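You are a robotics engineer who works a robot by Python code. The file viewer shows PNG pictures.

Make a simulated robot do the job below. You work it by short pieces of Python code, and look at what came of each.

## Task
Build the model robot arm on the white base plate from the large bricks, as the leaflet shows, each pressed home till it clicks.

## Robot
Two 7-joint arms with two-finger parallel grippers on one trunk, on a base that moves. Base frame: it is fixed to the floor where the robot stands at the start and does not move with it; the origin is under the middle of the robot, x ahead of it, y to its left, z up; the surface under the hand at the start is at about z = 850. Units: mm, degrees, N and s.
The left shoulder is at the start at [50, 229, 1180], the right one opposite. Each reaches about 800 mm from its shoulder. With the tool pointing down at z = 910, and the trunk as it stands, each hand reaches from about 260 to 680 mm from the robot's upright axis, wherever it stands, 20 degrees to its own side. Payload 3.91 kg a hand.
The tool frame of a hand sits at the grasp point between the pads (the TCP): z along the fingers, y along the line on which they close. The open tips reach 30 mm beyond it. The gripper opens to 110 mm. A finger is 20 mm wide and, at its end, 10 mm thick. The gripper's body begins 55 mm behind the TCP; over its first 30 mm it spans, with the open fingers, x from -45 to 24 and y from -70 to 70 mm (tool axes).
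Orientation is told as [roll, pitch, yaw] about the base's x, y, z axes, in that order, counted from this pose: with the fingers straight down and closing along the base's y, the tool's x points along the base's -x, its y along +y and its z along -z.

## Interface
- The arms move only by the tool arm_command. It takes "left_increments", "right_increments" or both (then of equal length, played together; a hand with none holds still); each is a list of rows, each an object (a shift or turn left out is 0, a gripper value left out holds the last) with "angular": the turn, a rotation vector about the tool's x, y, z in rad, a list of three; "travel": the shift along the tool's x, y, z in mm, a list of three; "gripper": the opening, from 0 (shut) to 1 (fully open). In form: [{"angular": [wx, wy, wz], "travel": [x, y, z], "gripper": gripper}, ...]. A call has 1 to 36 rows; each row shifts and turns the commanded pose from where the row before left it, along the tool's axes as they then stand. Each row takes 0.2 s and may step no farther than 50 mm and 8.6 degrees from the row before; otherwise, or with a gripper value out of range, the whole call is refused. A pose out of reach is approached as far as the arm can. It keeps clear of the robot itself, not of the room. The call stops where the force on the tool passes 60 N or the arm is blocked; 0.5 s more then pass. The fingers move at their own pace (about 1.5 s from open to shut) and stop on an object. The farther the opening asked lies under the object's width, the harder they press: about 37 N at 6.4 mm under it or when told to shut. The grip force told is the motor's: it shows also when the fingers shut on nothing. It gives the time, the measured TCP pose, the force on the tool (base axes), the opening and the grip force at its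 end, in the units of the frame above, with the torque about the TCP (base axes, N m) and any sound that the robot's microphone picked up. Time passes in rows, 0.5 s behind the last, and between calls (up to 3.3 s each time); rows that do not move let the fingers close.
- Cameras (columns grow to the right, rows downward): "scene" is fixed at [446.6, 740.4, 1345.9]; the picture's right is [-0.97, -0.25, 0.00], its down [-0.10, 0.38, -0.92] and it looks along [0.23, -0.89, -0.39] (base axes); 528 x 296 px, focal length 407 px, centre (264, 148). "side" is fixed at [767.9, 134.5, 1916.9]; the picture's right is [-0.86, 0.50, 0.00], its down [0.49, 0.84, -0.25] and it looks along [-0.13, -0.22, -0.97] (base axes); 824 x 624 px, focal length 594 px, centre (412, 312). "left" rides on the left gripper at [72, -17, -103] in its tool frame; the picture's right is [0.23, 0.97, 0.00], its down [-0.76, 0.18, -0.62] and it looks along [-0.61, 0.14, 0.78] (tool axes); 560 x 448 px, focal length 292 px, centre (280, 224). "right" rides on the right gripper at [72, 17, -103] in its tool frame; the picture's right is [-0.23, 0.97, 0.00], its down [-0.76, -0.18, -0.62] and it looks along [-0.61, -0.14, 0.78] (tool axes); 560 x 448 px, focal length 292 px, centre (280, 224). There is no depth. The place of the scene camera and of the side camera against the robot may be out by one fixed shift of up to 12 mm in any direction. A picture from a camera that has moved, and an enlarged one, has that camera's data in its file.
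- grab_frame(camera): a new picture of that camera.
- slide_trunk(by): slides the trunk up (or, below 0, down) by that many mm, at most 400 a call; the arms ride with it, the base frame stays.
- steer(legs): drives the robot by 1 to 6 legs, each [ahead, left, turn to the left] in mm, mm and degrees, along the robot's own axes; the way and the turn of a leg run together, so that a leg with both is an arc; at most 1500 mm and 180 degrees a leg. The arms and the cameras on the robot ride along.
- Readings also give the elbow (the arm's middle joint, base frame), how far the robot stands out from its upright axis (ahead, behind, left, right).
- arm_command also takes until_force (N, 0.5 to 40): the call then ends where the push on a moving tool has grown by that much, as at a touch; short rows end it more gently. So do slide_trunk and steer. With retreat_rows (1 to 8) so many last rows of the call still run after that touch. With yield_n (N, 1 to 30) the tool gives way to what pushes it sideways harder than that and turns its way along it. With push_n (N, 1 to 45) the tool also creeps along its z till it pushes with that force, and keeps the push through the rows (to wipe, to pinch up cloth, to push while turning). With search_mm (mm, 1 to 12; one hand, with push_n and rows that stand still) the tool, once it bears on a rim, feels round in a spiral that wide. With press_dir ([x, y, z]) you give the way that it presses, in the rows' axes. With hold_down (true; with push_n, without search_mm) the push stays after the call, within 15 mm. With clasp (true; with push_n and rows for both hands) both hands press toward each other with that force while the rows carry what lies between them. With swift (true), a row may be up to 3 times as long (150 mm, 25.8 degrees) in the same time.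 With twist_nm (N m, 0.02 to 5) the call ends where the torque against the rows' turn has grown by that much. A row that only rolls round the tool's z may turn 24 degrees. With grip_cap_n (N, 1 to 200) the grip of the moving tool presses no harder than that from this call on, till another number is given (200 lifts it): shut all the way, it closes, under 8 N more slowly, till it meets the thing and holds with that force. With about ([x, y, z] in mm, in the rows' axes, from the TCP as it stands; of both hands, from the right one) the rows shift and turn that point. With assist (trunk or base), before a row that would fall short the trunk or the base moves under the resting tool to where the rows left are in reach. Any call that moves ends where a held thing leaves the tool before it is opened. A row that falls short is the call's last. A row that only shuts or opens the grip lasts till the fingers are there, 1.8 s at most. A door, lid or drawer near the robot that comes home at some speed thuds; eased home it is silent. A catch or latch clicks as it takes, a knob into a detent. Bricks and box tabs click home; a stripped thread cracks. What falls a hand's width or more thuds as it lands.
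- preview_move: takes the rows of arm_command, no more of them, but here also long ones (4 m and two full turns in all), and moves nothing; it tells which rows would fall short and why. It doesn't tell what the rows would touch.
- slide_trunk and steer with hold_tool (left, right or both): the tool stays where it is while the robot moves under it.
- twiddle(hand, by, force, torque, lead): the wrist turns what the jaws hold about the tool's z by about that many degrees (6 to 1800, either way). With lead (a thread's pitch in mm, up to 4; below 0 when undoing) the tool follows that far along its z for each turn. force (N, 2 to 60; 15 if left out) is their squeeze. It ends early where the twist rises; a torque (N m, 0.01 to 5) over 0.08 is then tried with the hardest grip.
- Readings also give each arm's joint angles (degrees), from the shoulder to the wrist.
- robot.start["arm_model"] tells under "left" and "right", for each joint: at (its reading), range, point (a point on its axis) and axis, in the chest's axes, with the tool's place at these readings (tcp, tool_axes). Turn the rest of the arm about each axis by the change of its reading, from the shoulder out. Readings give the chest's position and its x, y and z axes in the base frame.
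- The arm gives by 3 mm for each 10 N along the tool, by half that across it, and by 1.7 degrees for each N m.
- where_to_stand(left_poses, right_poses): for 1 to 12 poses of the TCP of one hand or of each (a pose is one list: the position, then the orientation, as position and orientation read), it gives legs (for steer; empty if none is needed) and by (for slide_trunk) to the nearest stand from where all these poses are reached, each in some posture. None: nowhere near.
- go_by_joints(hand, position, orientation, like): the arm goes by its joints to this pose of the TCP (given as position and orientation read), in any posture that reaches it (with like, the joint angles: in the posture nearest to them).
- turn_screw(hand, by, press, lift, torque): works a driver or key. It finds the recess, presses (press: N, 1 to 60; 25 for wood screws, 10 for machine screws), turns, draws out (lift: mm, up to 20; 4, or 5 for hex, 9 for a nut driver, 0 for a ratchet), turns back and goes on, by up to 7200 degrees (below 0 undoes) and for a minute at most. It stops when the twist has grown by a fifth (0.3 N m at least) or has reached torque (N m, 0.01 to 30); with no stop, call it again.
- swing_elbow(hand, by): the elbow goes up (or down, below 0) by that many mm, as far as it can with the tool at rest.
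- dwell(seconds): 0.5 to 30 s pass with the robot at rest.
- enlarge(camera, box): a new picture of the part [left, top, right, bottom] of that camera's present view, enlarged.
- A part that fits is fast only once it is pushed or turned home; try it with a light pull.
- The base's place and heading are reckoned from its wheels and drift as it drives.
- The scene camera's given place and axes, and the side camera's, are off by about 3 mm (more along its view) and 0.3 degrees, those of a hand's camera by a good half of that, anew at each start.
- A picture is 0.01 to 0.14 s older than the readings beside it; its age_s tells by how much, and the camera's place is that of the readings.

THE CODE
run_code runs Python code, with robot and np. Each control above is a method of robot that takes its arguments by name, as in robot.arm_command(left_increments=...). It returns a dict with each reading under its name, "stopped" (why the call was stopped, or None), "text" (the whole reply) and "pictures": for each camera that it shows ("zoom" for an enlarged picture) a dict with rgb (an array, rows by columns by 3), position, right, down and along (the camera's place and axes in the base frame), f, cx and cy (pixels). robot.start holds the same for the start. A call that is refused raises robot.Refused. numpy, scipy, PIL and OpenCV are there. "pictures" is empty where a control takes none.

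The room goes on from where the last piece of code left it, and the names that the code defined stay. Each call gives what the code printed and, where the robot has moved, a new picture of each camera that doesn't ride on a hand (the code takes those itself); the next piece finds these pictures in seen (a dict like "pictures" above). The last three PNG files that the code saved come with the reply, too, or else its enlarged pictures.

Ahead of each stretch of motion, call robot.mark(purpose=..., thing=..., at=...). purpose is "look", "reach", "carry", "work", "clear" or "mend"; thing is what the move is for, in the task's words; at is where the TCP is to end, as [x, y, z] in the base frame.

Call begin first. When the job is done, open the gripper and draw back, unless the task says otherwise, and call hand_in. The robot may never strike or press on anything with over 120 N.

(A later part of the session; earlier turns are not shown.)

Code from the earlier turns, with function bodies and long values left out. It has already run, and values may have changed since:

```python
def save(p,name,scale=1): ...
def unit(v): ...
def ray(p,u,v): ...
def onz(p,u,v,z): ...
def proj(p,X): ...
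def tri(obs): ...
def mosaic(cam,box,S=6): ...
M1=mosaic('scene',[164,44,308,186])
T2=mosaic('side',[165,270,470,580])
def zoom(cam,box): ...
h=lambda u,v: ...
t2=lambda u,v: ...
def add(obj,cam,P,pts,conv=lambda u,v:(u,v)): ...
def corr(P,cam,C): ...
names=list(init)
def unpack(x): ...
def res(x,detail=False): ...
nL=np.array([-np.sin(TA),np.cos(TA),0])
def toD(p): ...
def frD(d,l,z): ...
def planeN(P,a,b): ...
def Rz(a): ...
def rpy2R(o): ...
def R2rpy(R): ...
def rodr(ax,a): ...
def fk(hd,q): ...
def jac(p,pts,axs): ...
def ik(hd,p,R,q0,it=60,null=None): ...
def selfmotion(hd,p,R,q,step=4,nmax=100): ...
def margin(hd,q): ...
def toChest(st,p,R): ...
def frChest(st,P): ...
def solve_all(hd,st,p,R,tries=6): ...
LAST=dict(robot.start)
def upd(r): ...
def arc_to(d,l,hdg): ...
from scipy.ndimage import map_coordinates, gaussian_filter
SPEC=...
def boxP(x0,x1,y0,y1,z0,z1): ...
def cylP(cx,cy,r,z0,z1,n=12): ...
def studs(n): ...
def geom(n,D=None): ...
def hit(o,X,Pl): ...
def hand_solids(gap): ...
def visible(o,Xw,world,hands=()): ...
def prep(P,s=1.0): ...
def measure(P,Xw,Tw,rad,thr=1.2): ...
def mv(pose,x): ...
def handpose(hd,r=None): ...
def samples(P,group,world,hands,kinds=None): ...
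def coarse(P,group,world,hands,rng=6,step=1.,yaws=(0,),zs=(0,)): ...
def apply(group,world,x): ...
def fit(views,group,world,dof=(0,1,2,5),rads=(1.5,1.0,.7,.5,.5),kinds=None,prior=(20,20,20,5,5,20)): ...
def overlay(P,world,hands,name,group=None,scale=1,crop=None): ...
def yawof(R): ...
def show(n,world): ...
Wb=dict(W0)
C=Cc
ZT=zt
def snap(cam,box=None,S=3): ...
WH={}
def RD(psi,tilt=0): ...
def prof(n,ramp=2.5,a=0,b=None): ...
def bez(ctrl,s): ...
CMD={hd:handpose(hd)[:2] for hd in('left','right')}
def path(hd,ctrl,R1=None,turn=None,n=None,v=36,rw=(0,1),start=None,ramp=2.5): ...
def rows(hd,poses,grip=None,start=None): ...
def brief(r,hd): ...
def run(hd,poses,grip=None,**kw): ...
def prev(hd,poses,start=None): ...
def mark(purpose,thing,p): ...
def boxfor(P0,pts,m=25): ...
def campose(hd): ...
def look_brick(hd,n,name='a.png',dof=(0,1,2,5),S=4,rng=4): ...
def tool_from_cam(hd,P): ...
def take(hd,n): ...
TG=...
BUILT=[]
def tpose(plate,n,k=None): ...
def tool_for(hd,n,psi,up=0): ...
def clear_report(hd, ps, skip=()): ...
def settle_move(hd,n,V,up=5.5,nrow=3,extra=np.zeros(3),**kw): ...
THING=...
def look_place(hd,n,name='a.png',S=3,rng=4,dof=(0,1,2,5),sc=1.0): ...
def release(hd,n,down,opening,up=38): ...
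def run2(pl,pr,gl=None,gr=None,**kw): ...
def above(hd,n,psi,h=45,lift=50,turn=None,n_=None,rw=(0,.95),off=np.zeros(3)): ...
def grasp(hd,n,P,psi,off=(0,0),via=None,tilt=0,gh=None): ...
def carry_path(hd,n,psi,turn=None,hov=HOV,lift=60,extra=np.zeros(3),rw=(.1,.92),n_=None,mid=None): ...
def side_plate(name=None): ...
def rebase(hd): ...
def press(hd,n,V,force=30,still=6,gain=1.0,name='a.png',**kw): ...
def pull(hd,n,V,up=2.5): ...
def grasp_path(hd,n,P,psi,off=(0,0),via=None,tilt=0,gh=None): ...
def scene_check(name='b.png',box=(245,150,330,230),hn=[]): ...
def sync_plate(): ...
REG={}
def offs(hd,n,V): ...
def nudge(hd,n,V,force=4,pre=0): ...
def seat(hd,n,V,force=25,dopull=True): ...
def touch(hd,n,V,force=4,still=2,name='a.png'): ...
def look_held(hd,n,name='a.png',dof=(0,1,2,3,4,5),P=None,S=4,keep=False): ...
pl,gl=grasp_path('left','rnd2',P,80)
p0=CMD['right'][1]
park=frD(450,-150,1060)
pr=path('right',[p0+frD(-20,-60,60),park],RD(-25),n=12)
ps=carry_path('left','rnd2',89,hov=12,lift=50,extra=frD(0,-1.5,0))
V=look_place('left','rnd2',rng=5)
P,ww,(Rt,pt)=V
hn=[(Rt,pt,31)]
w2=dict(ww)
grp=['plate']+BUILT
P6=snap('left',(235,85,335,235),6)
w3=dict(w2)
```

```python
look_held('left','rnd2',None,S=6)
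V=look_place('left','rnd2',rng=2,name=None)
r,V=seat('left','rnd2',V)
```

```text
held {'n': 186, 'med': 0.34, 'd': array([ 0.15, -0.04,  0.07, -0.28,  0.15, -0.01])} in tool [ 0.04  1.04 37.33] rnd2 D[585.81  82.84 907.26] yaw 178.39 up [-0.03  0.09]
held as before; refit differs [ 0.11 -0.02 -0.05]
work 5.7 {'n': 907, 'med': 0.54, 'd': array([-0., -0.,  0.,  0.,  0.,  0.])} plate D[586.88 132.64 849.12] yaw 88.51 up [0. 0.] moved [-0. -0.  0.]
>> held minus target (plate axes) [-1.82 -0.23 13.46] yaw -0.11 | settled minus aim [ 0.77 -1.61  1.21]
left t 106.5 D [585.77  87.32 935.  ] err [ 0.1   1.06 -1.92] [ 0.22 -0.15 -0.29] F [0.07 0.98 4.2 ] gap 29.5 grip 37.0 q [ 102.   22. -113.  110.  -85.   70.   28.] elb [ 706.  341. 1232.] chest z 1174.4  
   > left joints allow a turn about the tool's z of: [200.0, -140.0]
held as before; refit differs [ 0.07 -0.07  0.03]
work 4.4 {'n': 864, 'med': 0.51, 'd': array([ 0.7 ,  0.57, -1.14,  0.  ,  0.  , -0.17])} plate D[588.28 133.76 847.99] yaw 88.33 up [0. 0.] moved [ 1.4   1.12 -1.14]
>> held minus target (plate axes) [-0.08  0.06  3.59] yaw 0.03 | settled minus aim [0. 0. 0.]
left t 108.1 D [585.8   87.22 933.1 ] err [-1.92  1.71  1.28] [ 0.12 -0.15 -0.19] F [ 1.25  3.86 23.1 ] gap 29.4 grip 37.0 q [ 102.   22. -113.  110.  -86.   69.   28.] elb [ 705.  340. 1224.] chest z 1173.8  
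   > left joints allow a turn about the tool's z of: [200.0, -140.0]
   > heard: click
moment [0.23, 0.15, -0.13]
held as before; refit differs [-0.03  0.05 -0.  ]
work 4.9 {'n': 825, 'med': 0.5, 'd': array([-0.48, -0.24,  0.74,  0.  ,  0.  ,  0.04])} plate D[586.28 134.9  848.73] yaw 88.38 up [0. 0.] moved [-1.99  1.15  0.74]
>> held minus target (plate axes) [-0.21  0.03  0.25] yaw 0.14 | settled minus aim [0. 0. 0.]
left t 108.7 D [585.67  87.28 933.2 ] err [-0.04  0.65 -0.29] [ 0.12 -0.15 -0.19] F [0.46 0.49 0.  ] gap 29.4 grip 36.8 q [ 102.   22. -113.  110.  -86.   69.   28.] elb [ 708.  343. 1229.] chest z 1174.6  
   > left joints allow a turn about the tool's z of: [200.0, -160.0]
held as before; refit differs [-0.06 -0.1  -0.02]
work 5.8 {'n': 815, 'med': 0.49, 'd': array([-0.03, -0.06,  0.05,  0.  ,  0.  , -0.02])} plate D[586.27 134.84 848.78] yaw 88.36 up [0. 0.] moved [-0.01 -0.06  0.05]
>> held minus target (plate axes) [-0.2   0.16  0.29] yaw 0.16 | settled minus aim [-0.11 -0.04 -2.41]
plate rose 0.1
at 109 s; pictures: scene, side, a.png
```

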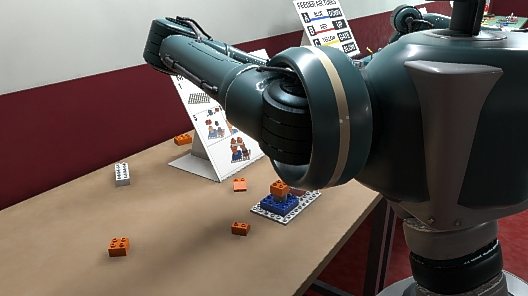

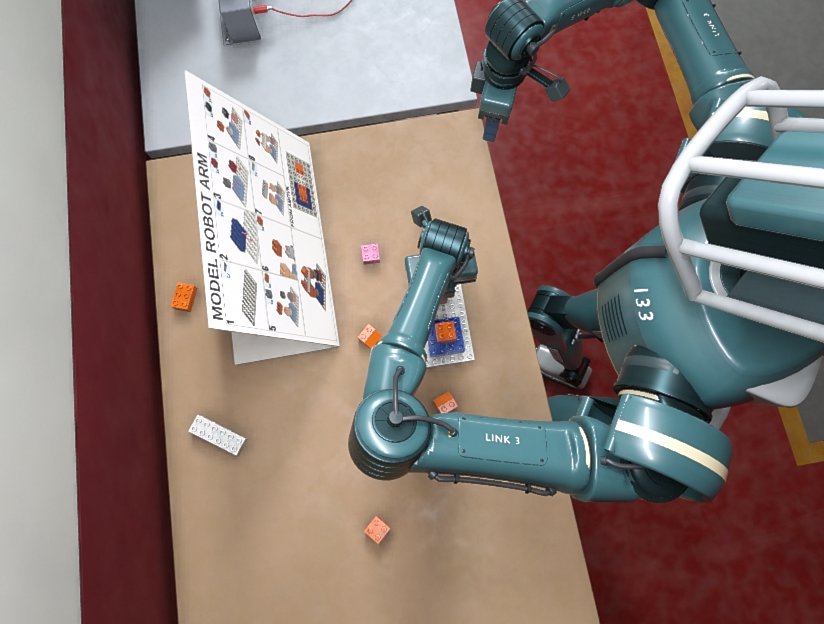

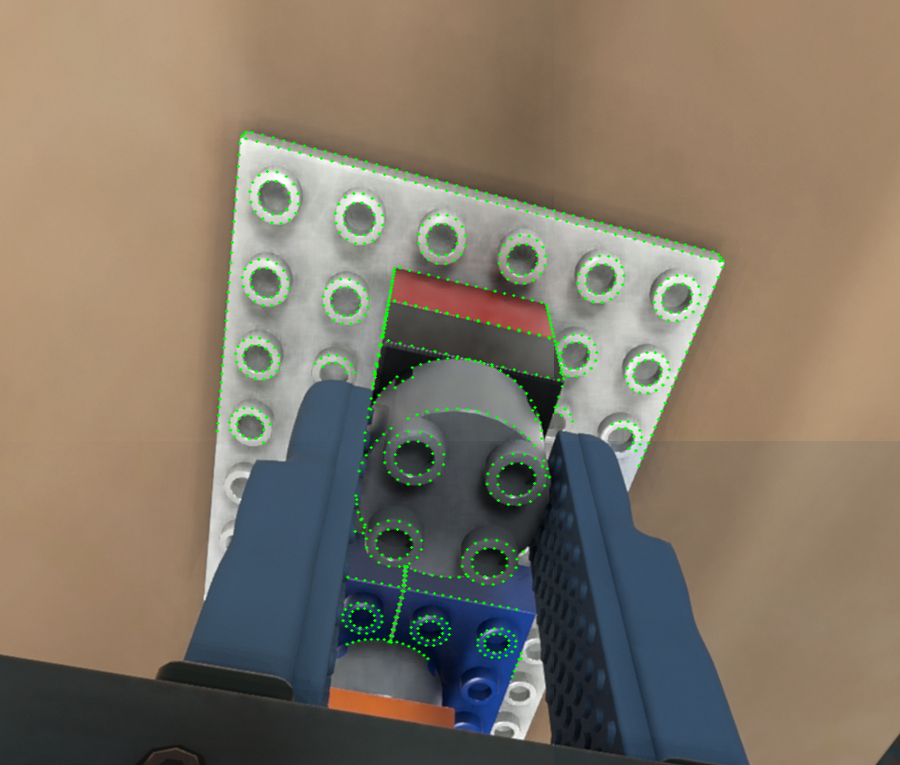

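```python
# wall: the dado line in both fixed cameras
def edge_pts(P,axis,lines,lo,hi):
    g=gaussian_filter(P['rgb'][...,1].astype(float),1); out=[]
    for k in lines:
        v=g[k,lo:hi] if axis==0 else g[lo:hi,k]; j=np.abs(np.diff(v)).argmax()+1+lo
        out.append((j,k+.5) if axis==0 else (k+.5,j))
    return out
Pw=corr(snap('side',(45,200,100,400),6),'side',C); e1=edge_pts(Pw,0,[50,300,600,900,1150],10,320)
m1=corr(M1,'scene',C); e2=edge_pts(m1,1,[20,100,200,300,400],5,100)
def dz_line(P,e):
    D=np.array([toD(ray(P,*p)) for p in e]); return toD(P['position']),D[:,0]/D[:,2]
(o1,s1),(o2,s2)=dz_line(Pw,e1),dz_line(m1,e2); print(s1,s2)
a,b=s1.mean(),s2.mean(); z=(o2[0]-o1[0]+a*o1[2]-b*o2[2])/(a-b); print('wall d',o1[0]+a*(z-o1[2]),'z',z)
def onl(P,u,v,l): d=ray(P,u,v); o=P['position']; return toD(o+d*(l-o@nL)/(d@nL))
for uv in[(160,665),(183,512),(275,698)]: print(onl(m1,*uv,68))
si6=corr(T2,'side',C)
print('foot corner',toD(onz(si6,336/.8,455/.8,ZT+3)),'back edge',toD(onz(si6,0,745/.8,ZT)),toD(onz(si6,50/.8,1480/.8,ZT)))
save(m1['rgb'][380:860,0:420],'a.png',2)
```

```text
[-0.54 -0.54 -0.54 -0.54 -0.54] [-3.9  -3.9  -3.89 -3.9  -3.3 ]
wall d 1128.6154427023046 z 1087.7606959473953
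[958.4   68.   849.68]
[935.54  68.   934.64]
[883.82  68.   851.66]
foot corner [967.56 150.91 850.08] back edge [1101.35  236.51  847.08] [1101.73  491.2   847.08]
at 109 s; pictures: a.png
```

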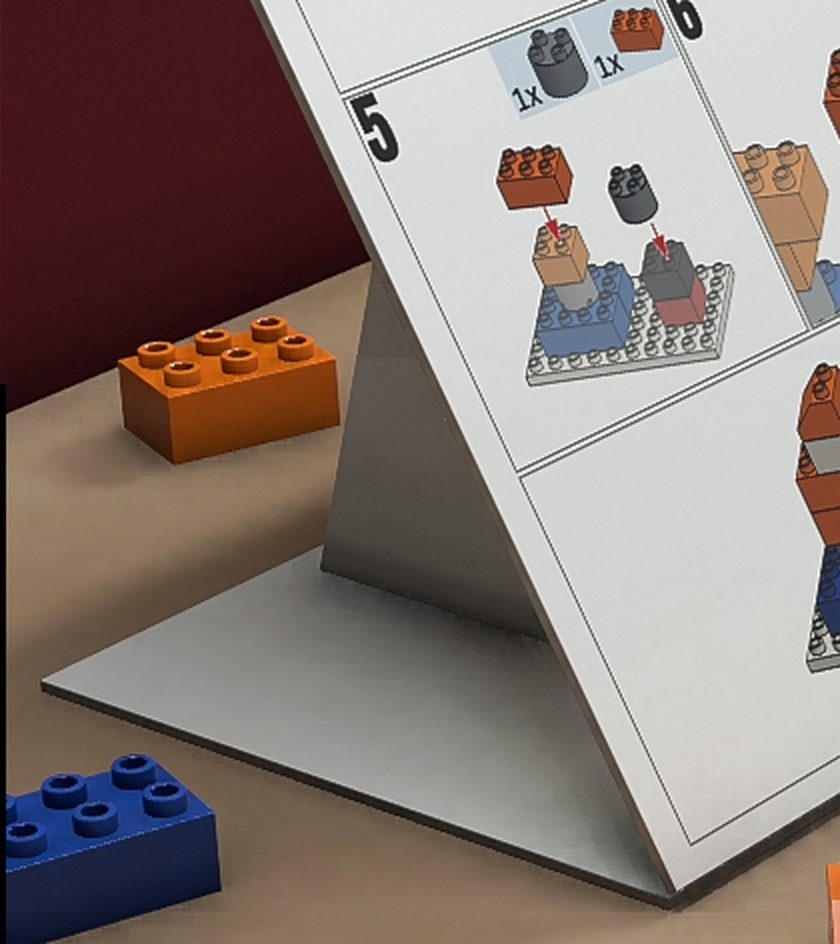

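```python
def boxpts(x0,x1,y0,y1,z0,z1,s=10):
    g=np.stack(np.meshgrid(*[np.linspace(a,b,max(2,int((b-a)/s)+1)) for a,b in((x0,x1),(y0,y1),(z0,z1))]),-1).reshape(-1,3); return g
def hand_pts(gap,hd='left'):
    g=gap/2; cy=-17 if hd=='left' else 17
    return {'finger':np.vstack([boxpts(-10,10,g,g+10,10,30,5),boxpts(-10,10,-g-10,-g,10,30,5),boxpts(-11,11,g,g+17,-55,10),boxpts(-11,11,-g-17,-g,-55,10)]),
            'body':np.vstack([boxpts(-27,27,-73,73,-115,-55),boxpts(-50,-20,-35,35,-120,-55)]),'cam':boxpts(55,95,cy-20,cy+20,-125,-83)}
def sdbox(P,lo,hi): q=np.maximum(np.array(lo)-P,P-np.array(hi)); return np.linalg.norm(np.maximum(q,0),axis=1)+np.minimum(q.max(1),0)
def obstacles(P,skip=()):
    u=unit([151,0,260]); w=np.array([u[2],0,-u[0]]); Q=P-[775,0,850]; B=np.c_[Q@u,P[:,1],Q@w]
    o={'board':sdbox(B,(0,-270,-1),(301,151,6)),'foot':sdbox(P,(775,-270,840),(968,151,853)),'wall':1118-P[:,0],'table':sdbox(P,(426,-292,810),(1101,906,849.5))}
    o['strut']=np.maximum.reduce([P[:,1]-68,(P[:,0]-958.4+.27*(P[:,2]-850))*.965,-B[:,2]])
    for n in names:
        if n in BUILT or n in skip or n=='plate': continue
        R,t=Wb[n]; L=(P-[*toD(t)[:2],849.5])@Rz(yawof(R)+20.05); o[n]=sdbox(L,(-8*SPEC[n][1],-16,0),(8*SPEC[n][1],16,23.7))
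    o['model']=sdbox(P,(550,70,849),(620,205,849.5+6.4+19.2*(1+max(TG[b][2] for b in BUILT))+4.5))
    return o
def clearance(st,q,gap,hd='left',skip=(),top=4):
    p,R,pts,axs=fk(hd,q); p=frChest(st,p); R=Rz(st[2])@R; pts=frChest(st,pts); axs=axs@Rz(st[2]).T
    parts={k:(v@R.T+p,0) for k,v in hand_pts(gap,hd).items()}; s=np.linspace(0,1,12)[:,None]
    parts['flange']=(p-R[:,2]*(125+60*s),44); parts['wrist']=(pts[5]+axs[5]*(s*2-1)*28,48)
    parts['fore']=(pts[5]+(pts[4]-pts[5])*s,42); parts['fore2']=(pts[4]+(pts[3]-pts[4])*s,52); parts['elbow']=(pts[3]+axs[3]*(s*2-1)*30,62); parts['upper']=(pts[3]+(pts[1]-pts[3])*s,62)
    out=[]
    for k,(P,r_) in parts.items():
        for o,d in obstacles(P,skip).items(): out.append((round(float(d.min()-r_)),k,o))
    return sorted(out)[:top]
def RDD(psi,tilt=0): return Rz(20.05)@RD(psi,tilt)
for st in [(234,285,-72,1075),(234,285,-72,1110)]:
  for tilt in(45,):
    R=RDD(90,tilt)
    for tip in[(1029,5,859.5),(1029,75,925),(1020,190,915),(900,300,935)]:
        p=np.array(tip)-R[:,2]*30; S=solve_all('left',st,p,R); print(st,tilt,tip,len(S))
        for q in S[::max(1,len(S)//5)]: print('    ',np.round(q),np.round(frChest(st,fk('left',q)[2][3])),[c for c in clearance(st,q,90,skip=['or23'],top=12) if c[1] not in('finger','body','cam')][:2])
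        if S: print('  hand',[c for c in clearance(st,S[0],90,skip=['or23'],top=30) if c[1] in('finger','body','cam')][:6])
```

```text
(234, 285, -72, 1075) 45 (1029, 5, 859.5) 71
     [ 111.   73. -144.   42.  -13.   55.  -79.] [ 777.  304. 1095.] [(35, 'fore', 'board'), (36, 'wrist', 'wall')]
     [  86.   77. -101.   42.  -37.   58.  -71.] [ 778.  317. 1065.] [(32, 'wrist', 'wall'), (44, 'fore', 'board')]
     [ 59.  76. -57.  42. -56.  63. -65.] [ 775.  320. 1037.] [(29, 'wrist', 'wall'), (45, 'flange', 'wall')]
     [ 41.  68. -14.  42. -84.  72. -62.] [768. 308. 996.] [(28, 'wrist', 'wall'), (41, 'elbow', 'rnd2')]
     [  43.   54.   22.   42. -121.   86.  -65.] [751. 261. 959.] [(28, 'fore', 'board'), (29, 'fore2', 'board')]
     [  56.   42.   52.   42. -161.   96.  -77.] [735. 197. 963.] [(-22, 'fore2', 'board'), (-15, 'fore', 'board')]
  hand [(3, 'finger', 'table'), (6, 'finger', 'foot'), (12, 'finger', 'strut'), (13, 'body', 'strut'), (16, 'body', 'wall'), (27, 'finger', 'wall')]
(234, 285, -72, 1075) 45 (1029, 75, 925) 85
     [ 144.   89. -145.   51.  -49.   67.  -64.] [ 769.  382. 1080.] [(29, 'wrist', 'wall'), (45, 'flange', 'wall')]
     [ 97.  89. -96.  51. -51.  67. -64.] [ 769.  382. 1076.] [(29, 'wrist', 'wall'), (45, 'flange', 'wall')]
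     [ 50.  89. -47.  51. -53.  68. -63.] [ 769.  381. 1073.] [(29, 'wrist', 'wall'), (45, 'flange', 'wall')]
     [ 14.  83.   2.  51. -67.  74. -60.] [ 769.  376. 1043.] [(27, 'wrist', 'wall'), (45, 'flange', 'wall')]
     [  34.   62.   31.   51. -116.   96.  -61.] [760. 306. 970.] [(27, 'wrist', 'wall'), (36, 'elbow', 'rnd2')]
  hand [(16, 'body', 'wall'), (27, 'finger', 'wall'), (29, 'finger', 'strut'), (48, 'body', 'strut'), (52, 'body', 'board'), (52, 'cam', 'wall')]
(234, 285, -72, 1075) 45 (1020, 190, 915) 85
     [ -64.  130.  -76.   58.   96.   96. -122.] [ 757.  224. 1150.] [(35, 'wrist', 'wall'), (54, 'flange', 'wall')]
     [ -26.  121.  -62.   58.   49.   72. -115.] [ 750.  325. 1202.] [(38, 'wrist', 'wall'), (54, 'flange', 'wall')]
     [ 16. 111. -61.  58.   2.  63. -94.] [ 744.  415. 1167.] [(48, 'wrist', 'wall'), (54, 'flange', 'wall')]
     [ 66. 105. -79.  58. -35.  68. -77.] [ 741.  453. 1103.] [(44, 'wrist', 'wall'), (54, 'flange', 'wall')]
     [ 120.  105. -106.   57.  -63.   78.  -67.] [ 740.  451. 1039.] [(39, 'wrist', 'wall'), (54, 'flange', 'wall')]
  hand [(25, 'body', 'wall'), (36, 'finger', 'wall'), (56, 'finger', 'white'), (58, 'finger', 'table'), (61, 'cam', 'wall'), (67, 'body', 'white')]
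(234, 285, -72, 1075) 45 (900, 300, 935) 84
     [ -64.  135.  -93.   91.   93.  114. -150.] [ 747.  208. 1166.] [(103, 'elbow', 'strut'), (108, 'elbow', 'board')]
     [ -19.  136.  -92.   91.   61.   82. -143.] [ 706.  316. 1273.] [(143, 'upper', 'model'), (148, 'wrist', 'wall')]
     [  22.  137.  -90.   91.   24.   62. -120.] [ 659.  454. 1271.] [(143, 'upper', 'model'), (151, 'flange', 'table')]
     [ 59. 136. -88.  91. -18.  60. -89.] [ 630.  549. 1185.] [(143, 'upper', 'model'), (151, 'flange', 'table')]
     [ 99. 135. -87.  91. -56.  78. -64.] [ 627.  573. 1044.] [(103, 'elbow', 'table'), (133, 'upper', 'table')]
     [144. 133. -87.  91. -88. 109. -54.] [659. 493. 915.] [(-13, 'elbow', 'table'), (4, 'upper', 'table')]
  hand [(57, 'finger', 'white'), (78, 'finger', 'table'), (89, 'finger', 'rnd2'), (110, 'body', 'table'), (115, 'body', 'rnd2'), (123, 'body', 'white')]
(234, 285, -72, 1110) 45 (1029, 5, 859.5) 72
     [ 102.   71. -144.   39.   -2.   53.  -85.] [ 777.  290. 1117.] [(28, 'fore', 'board'), (39, 'wrist', 'wall')]
     [  80.   75. -102.   39.  -29.   55.  -76.] [ 777.  307. 1089.] [(34, 'wrist', 'wall'), (38, 'fore', 'board')]
     [ 55.  74. -58.  39. -52.  60. -70.] [ 774.  313. 1060.] [(31, 'wrist', 'wall'), (43, 'fore', 'board')]
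     [ 39.  66. -15.  39. -81.  69. -66.] [ 765.  304. 1021.] [(30, 'wrist', 'wall'), (42, 'fore', 'board')]
     [  40.   53.   22.   39. -119.   82.  -68.] [748. 263. 985.] [(26, 'fore', 'board'), (31, 'fore2', 'board')]
     [  53.   42.   53.   39. -159.   91.  -79.] [733. 204. 987.] [(-13, 'fore', 'board'), (-13, 'fore2', 'board')]
  hand [(3, 'finger', 'table'), (6, 'finger', 'foot'), (12, 'finger', 'strut'), (13, 'body', 'strut'), (16, 'body', 'wall'), (27, 'finger', 'wall')]
(234, 285, -72, 1110) 45 (1029, 75, 925) 86
     [ 135.   88. -144.   51.  -41.   62.  -70.] [ 770.  379. 1113.] [(31, 'wrist', 'wall'), (45, 'flange', 'wall')]
     [ 88.  89. -95.  51. -44.  63. -69.] [ 769.  380. 1107.] [(31, 'wrist', 'wall'), (45, 'flange', 'wall')]
     [ 41.  89. -46.  51. -47.  63. -68.] [ 769.  380. 1103.] [(30, 'wrist', 'wall'), (45, 'flange', 'wall')]
     [  9.  81.   3.  51. -66.  70. -63.] [ 767.  377. 1066.] [(28, 'wrist', 'wall'), (45, 'flange', 'wall')]
     [  29.   60.   33.   51. -114.   93.  -63.] [754. 311. 990.] [(28, 'wrist', 'wall'), (45, 'flange', 'wall')]
     [  54.   45.   60.   51. -164.  107.  -80.] [741. 214. 997.] [(15, 'fore2', 'board'), (23, 'fore', 'board')]
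  hand [(16, 'body', 'wall'), (27, 'finger', 'wall'), (29, 'finger', 'strut'), (48, 'body', 'strut'), (52, 'body', 'board'), (52, 'cam', 'wall')]
(234, 285, -72, 1110) 45 (1020, 190, 915) 84
     [ -64.  127.  -69.   57.   90.   90. -125.] [ 762.  237. 1179.] [(34, 'wrist', 'wall'), (54, 'flange', 'wall')]
     [ -27.  117.  -58.   57.   46.   69. -116.] [ 758.  333. 1217.] [(38, 'wrist', 'wall'), (54, 'flange', 'wall')]
     [ 15. 107. -62.  57.   4.  61. -98.] [ 750.  411. 1186.] [(46, 'wrist', 'wall'), (54, 'flange', 'wall')]
     [ 63. 103. -84.  57. -27.  64. -83.] [ 744.  446. 1135.] [(47, 'wrist', 'wall'), (54, 'flange', 'wall')]
     [ 114.  105. -110.   57.  -54.   72.  -73.] [ 740.  454. 1079.] [(42, 'wrist', 'wall'), (54, 'flange', 'wall')]
     [ 162.  113. -123.   57.  -88.   89.  -67.] [ 737.  421. 1004.] [(39, 'wrist', 'wall'), (54, 'flange', 'wall')]
  hand [(25, 'body', 'wall'), (36, 'finger', 'wall'), (56, 'finger', 'white'), (58, 'finger', 'table'), (61, 'cam', 'wall'), (67, 'body', 'white')]
(234, 285, -72, 1110) 45 (900, 300, 935) 85
     [ -64.  133.  -87.   91.   92.  109. -153.] [ 751.  216. 1195.] [(115, 'elbow', 'strut'), (122, 'elbow', 'board')]
     [ -15.  132.  -90.   91.   59.   76. -144.] [ 715.  336. 1295.] [(147, 'wrist', 'wall'), (151, 'flange', 'table')]
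     [  29.  133.  -93.   91.   19.   57. -119.] [ 668.  473. 1281.] [(151, 'flange', 'table'), (156, 'wrist', 'wall')]
     [ 68. 134. -94.  91. -26.  59. -87.] [ 634.  559. 1185.] [(151, 'flange', 'table')]
     [112. 136. -93.  91. -65.  82. -63.] [ 626.  564. 1032.] [(92, 'elbow', 'table'), (121, 'upper', 'table')]
  hand [(57, 'finger', 'white'), (78, 'finger', 'table'), (89, 'finger', 'rnd2'), (110, 'body', 'table'), (115, 'body', 'rnd2'), (123, 'body', 'white')]
at 109 s; pictures: none, as the robot has not moved
```

```python
r=release('left','rnd2',0.0,54,up=36)
rebase('left'); R45=RD(90,45); P1=frD(930,270,965)-R45[:,2]*30; p0=CMD['left'][1]
ps=path('left',[p0+frD(50,50,70),frD(780,330,1040),P1],R45,rw=(.15,.95))
def stand_now():
    c=toD(LAST['chest position']); a=np.array(LAST['chest axes'][0]); return (c[0],c[1],np.degrees(np.arctan2(a[1],a[0]))+20.05,c[2])
def sim(hd,ps,gap,skip=(),st=None,q=None,every=2,off=np.zeros(3)):
    st=st or stand_now(); q=np.array(LAST[hd+'_joint angles']) if q is None else q
    for i,(R_,p_) in enumerate(ps):
        q,ok=ik(hd,*toChest(st,toD(p_)-off,Rz(20.05)@R_),q)
        if i%every==0 or i==len(ps)-1: print(i,ok,np.round(toD(p_)),np.round(q),clearance(st,q,gap,hd,skip,3))
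    return q
q=sim('left',ps,90); prev('left',ps)
```

```text
left t 111.0 D [586.16  87.99 970.2 ] err [0.44 1.36 0.71] [ 0.12 -0.15 -0.19] F [ 0.05 -0.73 -0.5 ] gap 54.0 grip 0.0 q [ 105.   24. -110.  111.  -81.   73.   27.] elb [ 706.  350. 1244.] chest z 1174.9  
   > left joints allow a turn about the tool's z of: [200.0, -170.0]
0 True [590.  92. 976.] [ 106.   25. -109.  112.  -81.   73.   26.] [(28, 'finger', 'model'), (97, 'finger', 'table'), (99, 'finger', 'slope1')]
2 True [ 626.  131. 1003.] [ 110.   36. -109.  116.  -79.   76.   19.] [(55, 'finger', 'model'), (101, 'finger', 'slope1'), (124, 'finger', 'table')]
4 True [ 670.  178. 1018.] [ 111.   52. -109.  120.  -81.   73.    9.] [(69, 'finger', 'model'), (112, 'finger', 'strut'), (113, 'finger', 'board')]
6 True [ 719.  222. 1024.] [ 111.   67. -109.  119.  -81.   70.   -6.] [(89, 'finger', 'model'), (91, 'finger', 'board'), (119, 'body', 'board')]
8 True [ 773.  260. 1023.] [ 109.   76. -108.  113.  -76.   65.  -23.] [(91, 'finger', 'board'), (121, 'body', 'board'), (128, 'cam', 'board')]
10 True [ 832.  287. 1014.] [ 105.   79. -108.  100.  -66.   60.  -42.] [(111, 'finger', 'board'), (120, 'cam', 'board'), (131, 'finger', 'white')]
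12 True [895. 296. 998.] [  98.   74. -107.   82.  -50.   56.  -62.] [(96, 'finger', 'white'), (118, 'finger', 'board'), (119, 'finger', 'table')]
14 True [930. 291. 986.] [  93.   69. -106.   70.  -41.   57.  -72.] [(85, 'finger', 'white'), (108, 'finger', 'table'), (114, 'finger', 'board')]
preview 15 every row is in reach
at 111 s; pictures: scene, side
```

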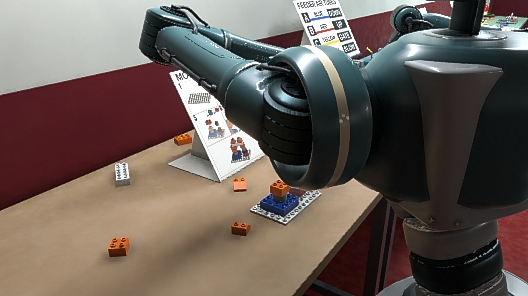

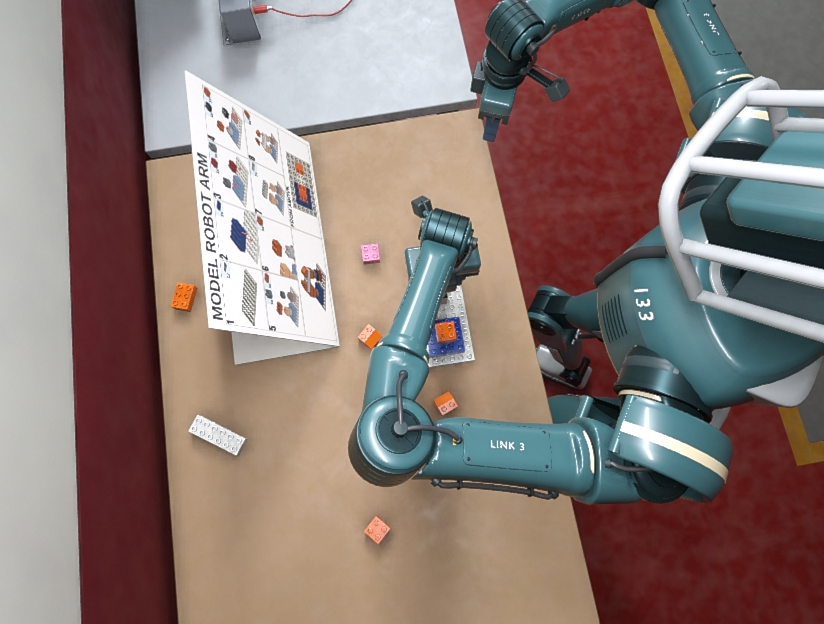

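```python
mark('reach',THING['or23'],P1); r=run('left',ps,grip={4:90})
leg=arc_to(234,285,-72); print(leg)
r=upd(robot.steer(legs=[leg],hold_tool='left')); brief(r,'left'); print(stand_now(),toD(r['robot x, y, heading'][:2]),r['robot x, y, heading'])
```

```text
left t 114.4 D [930.22 288.93 989.7 ] err [ 0.22 -2.29  3.49] [ 0.    0.14 -0.39] F [-0.93 -0.66  1.  ] gap 90.0 grip 0.1 q [  93.   68. -104.   70.  -42.   58.  -71.] elb [ 679.  580. 1177.] chest z 1172.8  
   > left joints allow a turn about the tool's z of: [100.0, -250.0]
[-26.461524175736255, 7.105372604928191, -37.449999999999996]
left t 120.2 D [930.35 290.04 990.6 ] err [ 0.35 -1.17  4.39] [ 0.2  -0.07 -0.18] F [-0.07  0.19 -0.7 ] gap 90.0 grip 0.1 q [ 94. 126. -99.  83. -49.  66. -73.] elb [ 658.  550. 1159.] chest z 1172.5  
(np.float64(230.52190161431668), np.float64(286.2826450836992), np.float64(-71.81811454026413), np.float64(1172.5)) [230.23 288.84] [315.3, 192.4, -91.8]
at 120 s; pictures: scene, side
```

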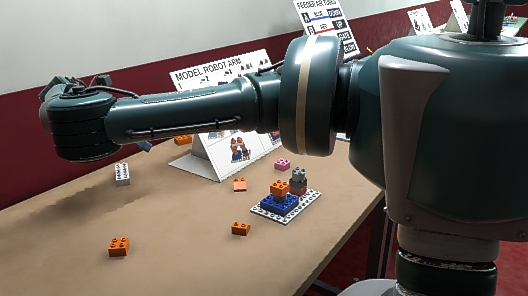

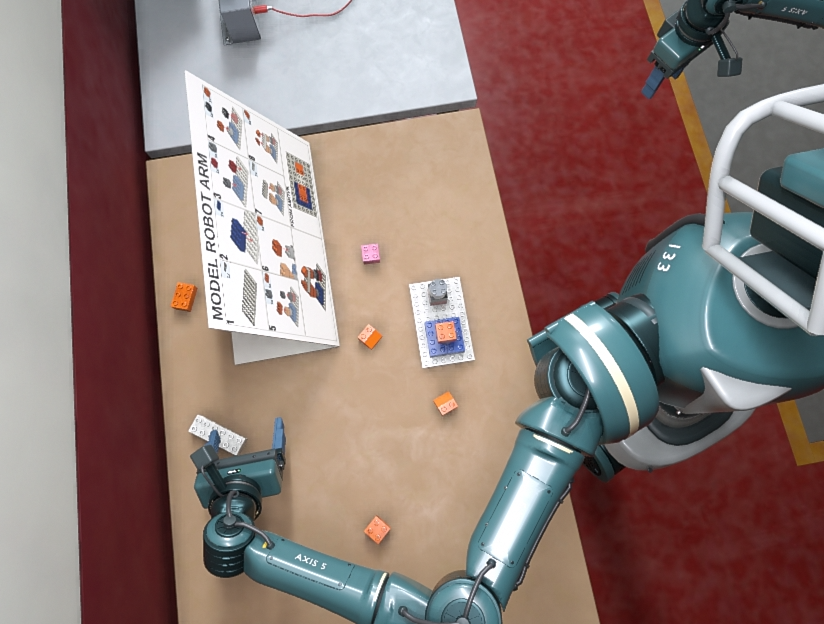

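```python
r=upd(robot.slide_trunk(by=-62,hold_tool='left')); brief(r,'left'); print(stand_now())
def register(hd,grp,rng=12,name='a.png'):
    P=snap(hd,(0,0,560,260),2.5); Rt,pt=tool_from_cam(hd,P); hn=[(Rt,pt,LAST[hd+'_finger_gap'])]
    w={n:Wb[n] for n in names if n not in BUILT}; w.update({b:tpose(Wb['plate'],b) for b in BUILT}); R,t=REG[hd]
    w={n:(R@a,R@b+t) for n,(a,b) in w.items()}; w={n:w[n] for n in grp}; ref=grp[0]
    print(coarse(P,grp,w,hn,rng,1.5,yaws=(-1.5,0,1.5))); print(fit([(P,hn)],grp,w,rads=(3,2,1.5,1,1)))
    R=w[ref][0]@Wb[ref][0].T; REG[hd]=(R,w[ref][1]-R@Wb[ref][1])
    for n in names: WH[hd][n]=(R@Wb[n][0],R@Wb[n][1]+REG[hd][1])
    print(show(ref,WH[hd]),'| map',show(ref,Wb)); overlay(P,w,hn,name)
register('left',['white'])
print(show('or23',WH['left']))
scene_check('b.png')
```

```text
left t 121.7 D [930.19 290.19 990.8 ] err [ 0.19 -1.02  4.59] [ 0.2  -0.14 -0.11] F [0.73 0.05 0.1 ] gap 90.0 grip 0.2 q [ 90. 127. -88.  84. -50.  72. -67.] elb [ 658.  552. 1111.] chest z 1110.9  
(np.float64(229.0085923714691), np.float64(287.2206723410387), np.float64(-71.82384087392326), np.float64(1110.9))
(np.float64(4.540810499044874), array([-3., -9.,  0.,  0.,  0.,  0.]))
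{'n': 273, 'med': 0.42, 'd': array([-0.65,  0.52,  1.54,  0.  ,  0.  , -0.62])}
white D[1008.81  256.24  850.84] yaw 143.59 up [0. 0.] | map white D[1006.61  271.24  847.08] yaw 144.61 up [0. 0.]
or23 D[1043.51   -6.15  850.84] yaw 68.53 up [0. 0.]
blueL 0.15; blueR 0.09; red 0.23; rnd1 0.35; black 0.09; orR 0.04; rnd2 -0.12;
at 122 s; pictures: scene, side, a.png, b.png
```

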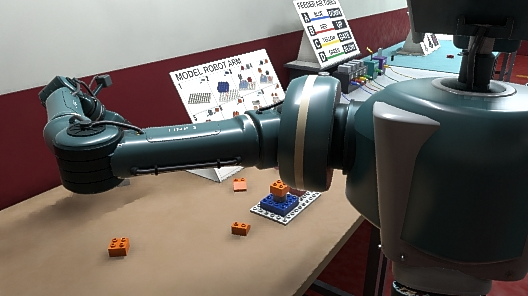

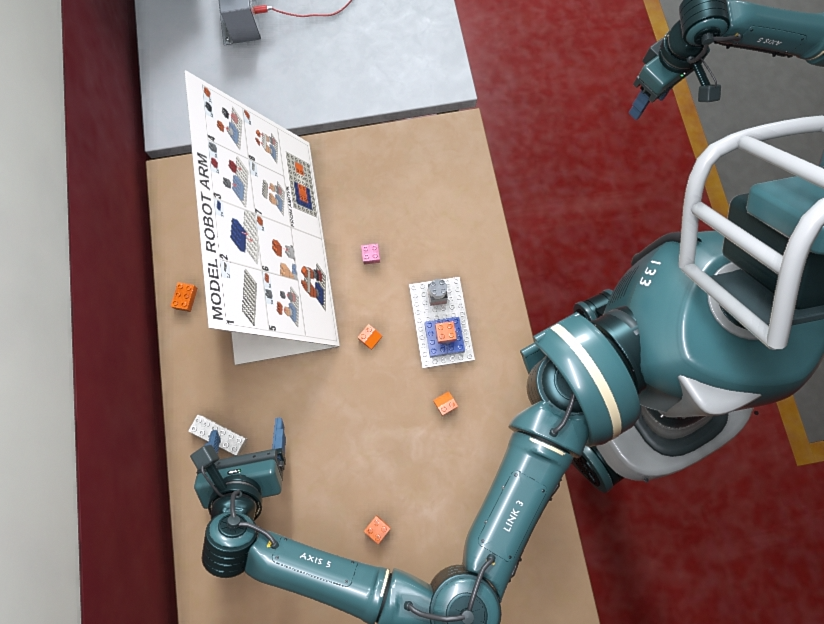

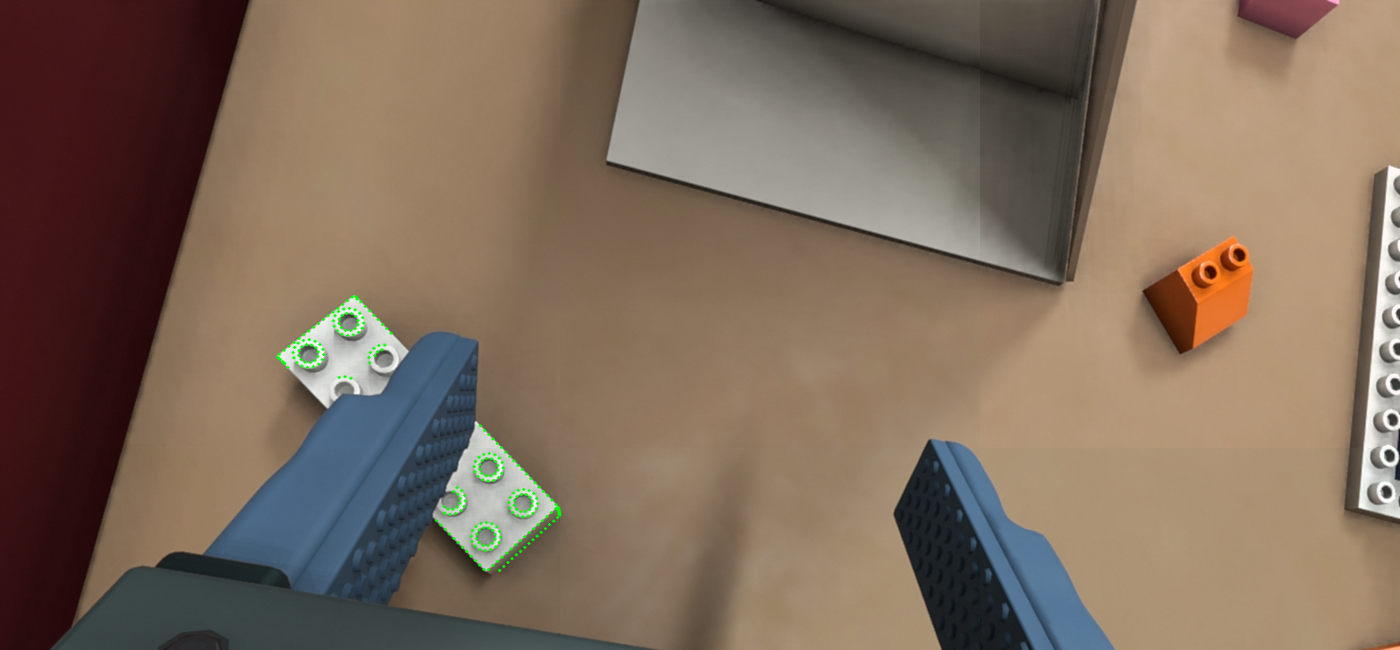

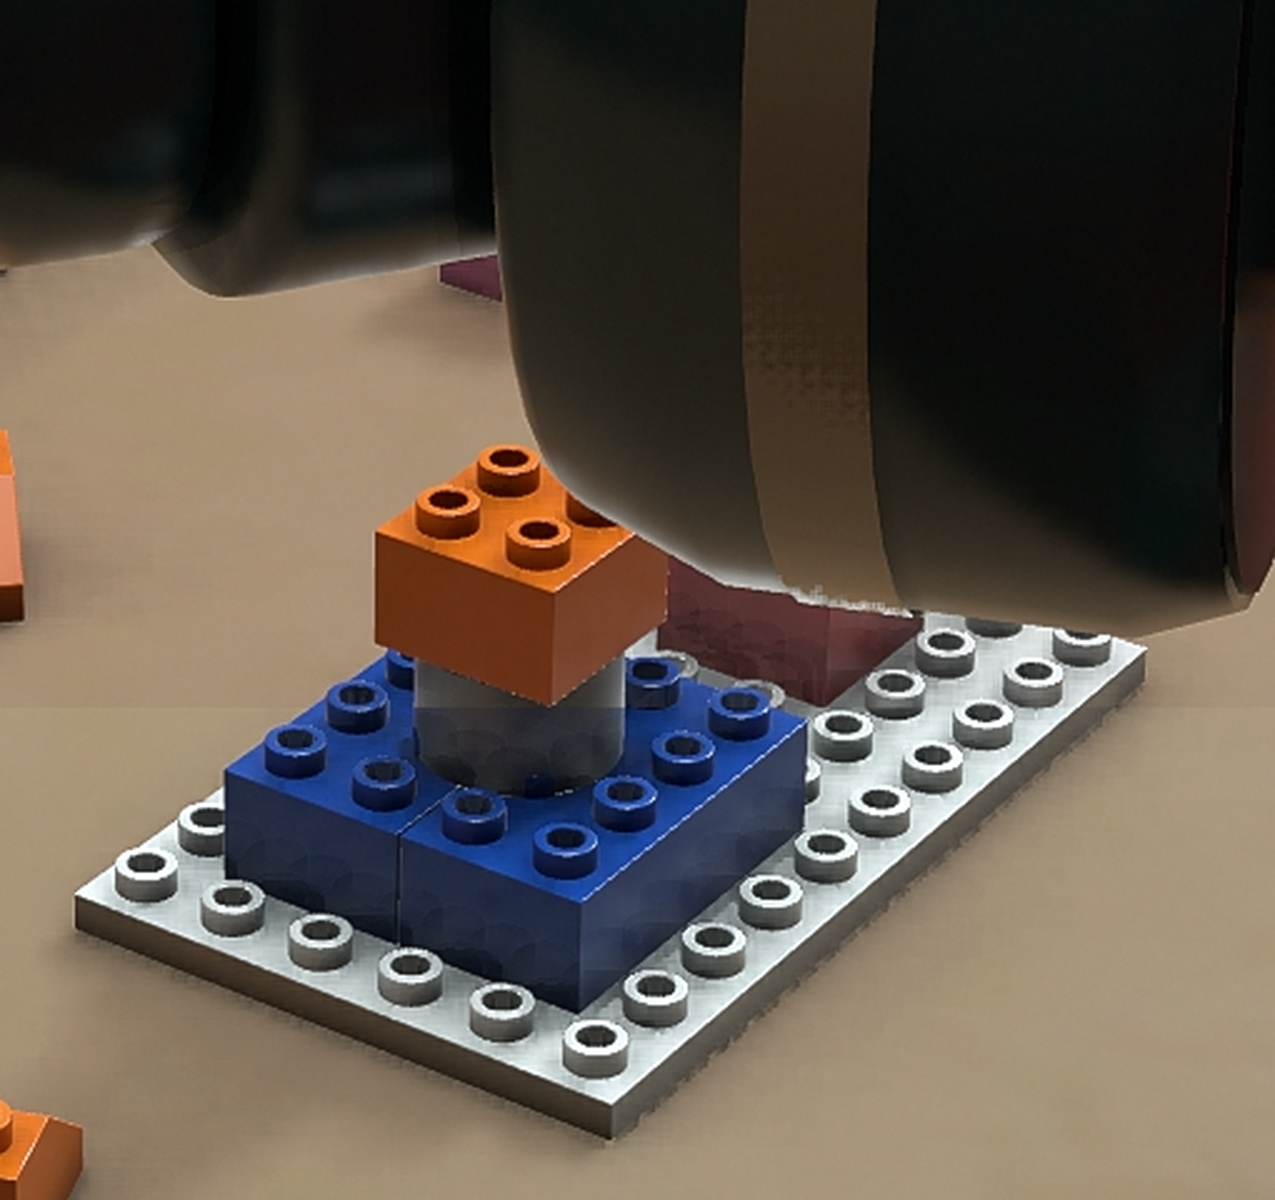

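```python
register('left',['white','slope1','plate','pink'],rng=3)
print(show('or23',WH['left']))
def M2H(hd,Rm,pm): R,t=REG[hd]; return R@Rm,R@pm+t     # map -> this hand's readings
def H2M(hd,Rh,ph): R,t=REG[hd]; return R.T@Rh,R.T@(ph-t)
ZM=847.08  # table in the map
def sim(hd,ps,gap,skip=(),every=2,q=None,top=3):
    st=stand_now(); R,t=REG[hd]; c=toD(R.T@(np.array(LAST['chest position'])-t)); stm=(c[0],c[1],st[2]-yawof(R),c[2]+849.5-ZM)
    q=np.array(LAST[hd+'_joint angles']) if q is None else q
    for i,(R_,p_) in enumerate(ps):
        q,ok=ik(hd,*toChest(st,toD(p_),Rz(20.05)@R_),q)
        if i%every==0 or i==len(ps)-1: print(i,ok,np.round(toD(p_)),np.round(q),clearance(stm,q,gap,hd,skip,top))
    return q
def tipH(d,l,h,psi=90,tilt=45):
    R=RD(psi,tilt); return M2H('left',R,frD(d,l,ZM+h)-R[:,2]*30)
rebase('left')
Rg,pre=tipH(1028,48,62)
ps=path('left',[tipH(1020,250,100)[1],tipH(1028,130,100)[1],pre],Rg,v=24)
q=sim('left',ps,90,['or23']); prev('left',ps)
```

```text
(np.float64(5.657855792856271), array([0., 0., 0., 0., 0., 0.]))
{'n': 795, 'med': 0.74, 'd': array([ 0.01, -0.02,  0.04,  0.  ,  0.  , -0.01])}
white D[1008.82  256.22  850.88] yaw 143.58 up [0. 0.] | map white D[1006.61  271.24  847.08] yaw 144.61 up [0. 0.]
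or23 D[1043.47   -6.17  850.88] yaw 68.52 up [0. 0.]
0 True [936. 287. 989.] [ 90. 125. -88.  82. -50.  72. -67.] [(86, 'finger', 'white'), (110, 'finger', 'table'), (112, 'body', 'wall')]
2 True [970. 265. 982.] [ 91. 117. -89.  72. -49.  73. -69.] [(77, 'body', 'wall'), (79, 'finger', 'white'), (88, 'finger', 'wall')]
4 True [998. 229. 976.] [ 91. 109. -91.  64. -49.  72. -70.] [(49, 'body', 'wall'), (60, 'finger', 'wall'), (67, 'wrist', 'wall')]
6 True [1014.  187.  969.] [ 91. 101. -93.  58. -48.  70. -70.] [(32, 'body', 'wall'), (43, 'finger', 'wall'), (49, 'wrist', 'wall')]
8 True [1023.  143.  961.] [ 91.  95. -94.  53. -46.  67. -70.] [(23, 'body', 'wall'), (33, 'finger', 'wall'), (39, 'wrist', 'wall')]
10 True [1026.   99.  951.] [ 90.  88. -96.  49. -44.  65. -70.] [(18, 'body', 'wall'), (29, 'finger', 'wall'), (32, 'finger', 'strut')]
12 True [1027.   60.  937.] [ 88.  82. -97.  44. -41.  62. -70.] [(17, 'body', 'wall'), (26, 'finger', 'strut'), (28, 'finger', 'wall')]
13 True [1027.   54.  934.] [ 87.  81. -98.  43. -40.  62. -71.] [(17, 'body', 'wall'), (25, 'finger', 'strut'), (28, 'finger', 'wall')]
preview 14 every row is in reach
at 122 s; pictures: scene, side, a.png
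```

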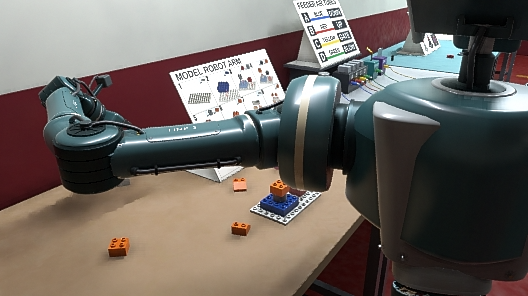

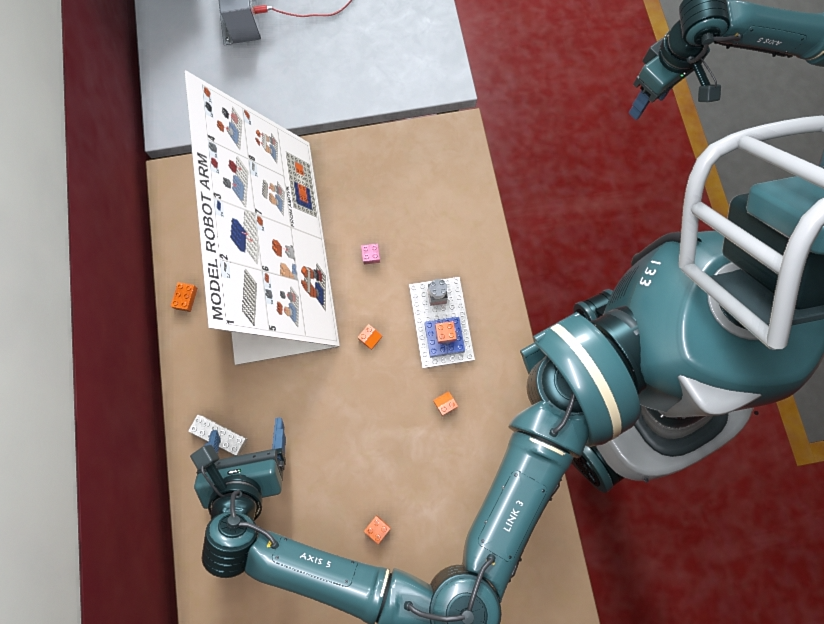

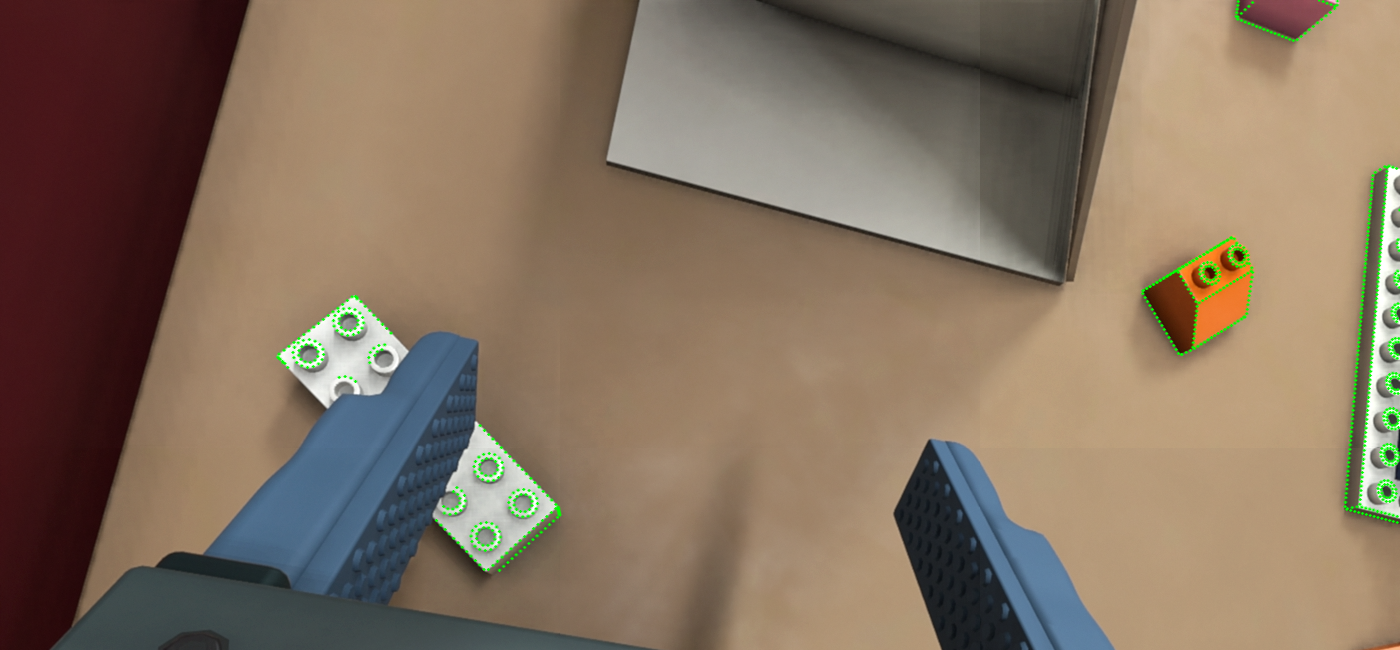

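```python
Rg,pre=tipH(1026,48,62)
ps=path('left',[tipH(1015,250,100)[1],tipH(1025,130,100)[1],pre],Rg,v=24)
mark('reach',THING['or23'],pre); r=run('left',ps)
P=look_brick('left','or23',rng=5)
save(campose('left'),'b.png',1.5)
save(zoom('side',[130,220,370,460]),'c.png')
```

```text
left t 124.9 D [1024.63   55.34  934.6 ] err [0.06 1.45 0.5 ] [ 0.2   0.07 -0.19] F [-0.49 -0.71  0.  ] gap 90.0 grip 0.2 q [ 83.  81. -92.  44. -43.  62. -70.] elb [ 773.  340. 1103.] chest z 1111.2  
   > left joints allow a turn about the tool's z of: [100.0, -240.0]
5.3 {'n': 323, 'med': 0.33, 'd': array([ 0.24, -0.23, -0.76,  0.  ,  0.  , -0.  ])} or23 D[1045.66   -5.62  850.13] yaw 68.52 up [0. 0.] moved [ 2.18  0.55 -0.76]
at 125 s; pictures: scene, side, a.png, b.png, c.png
```

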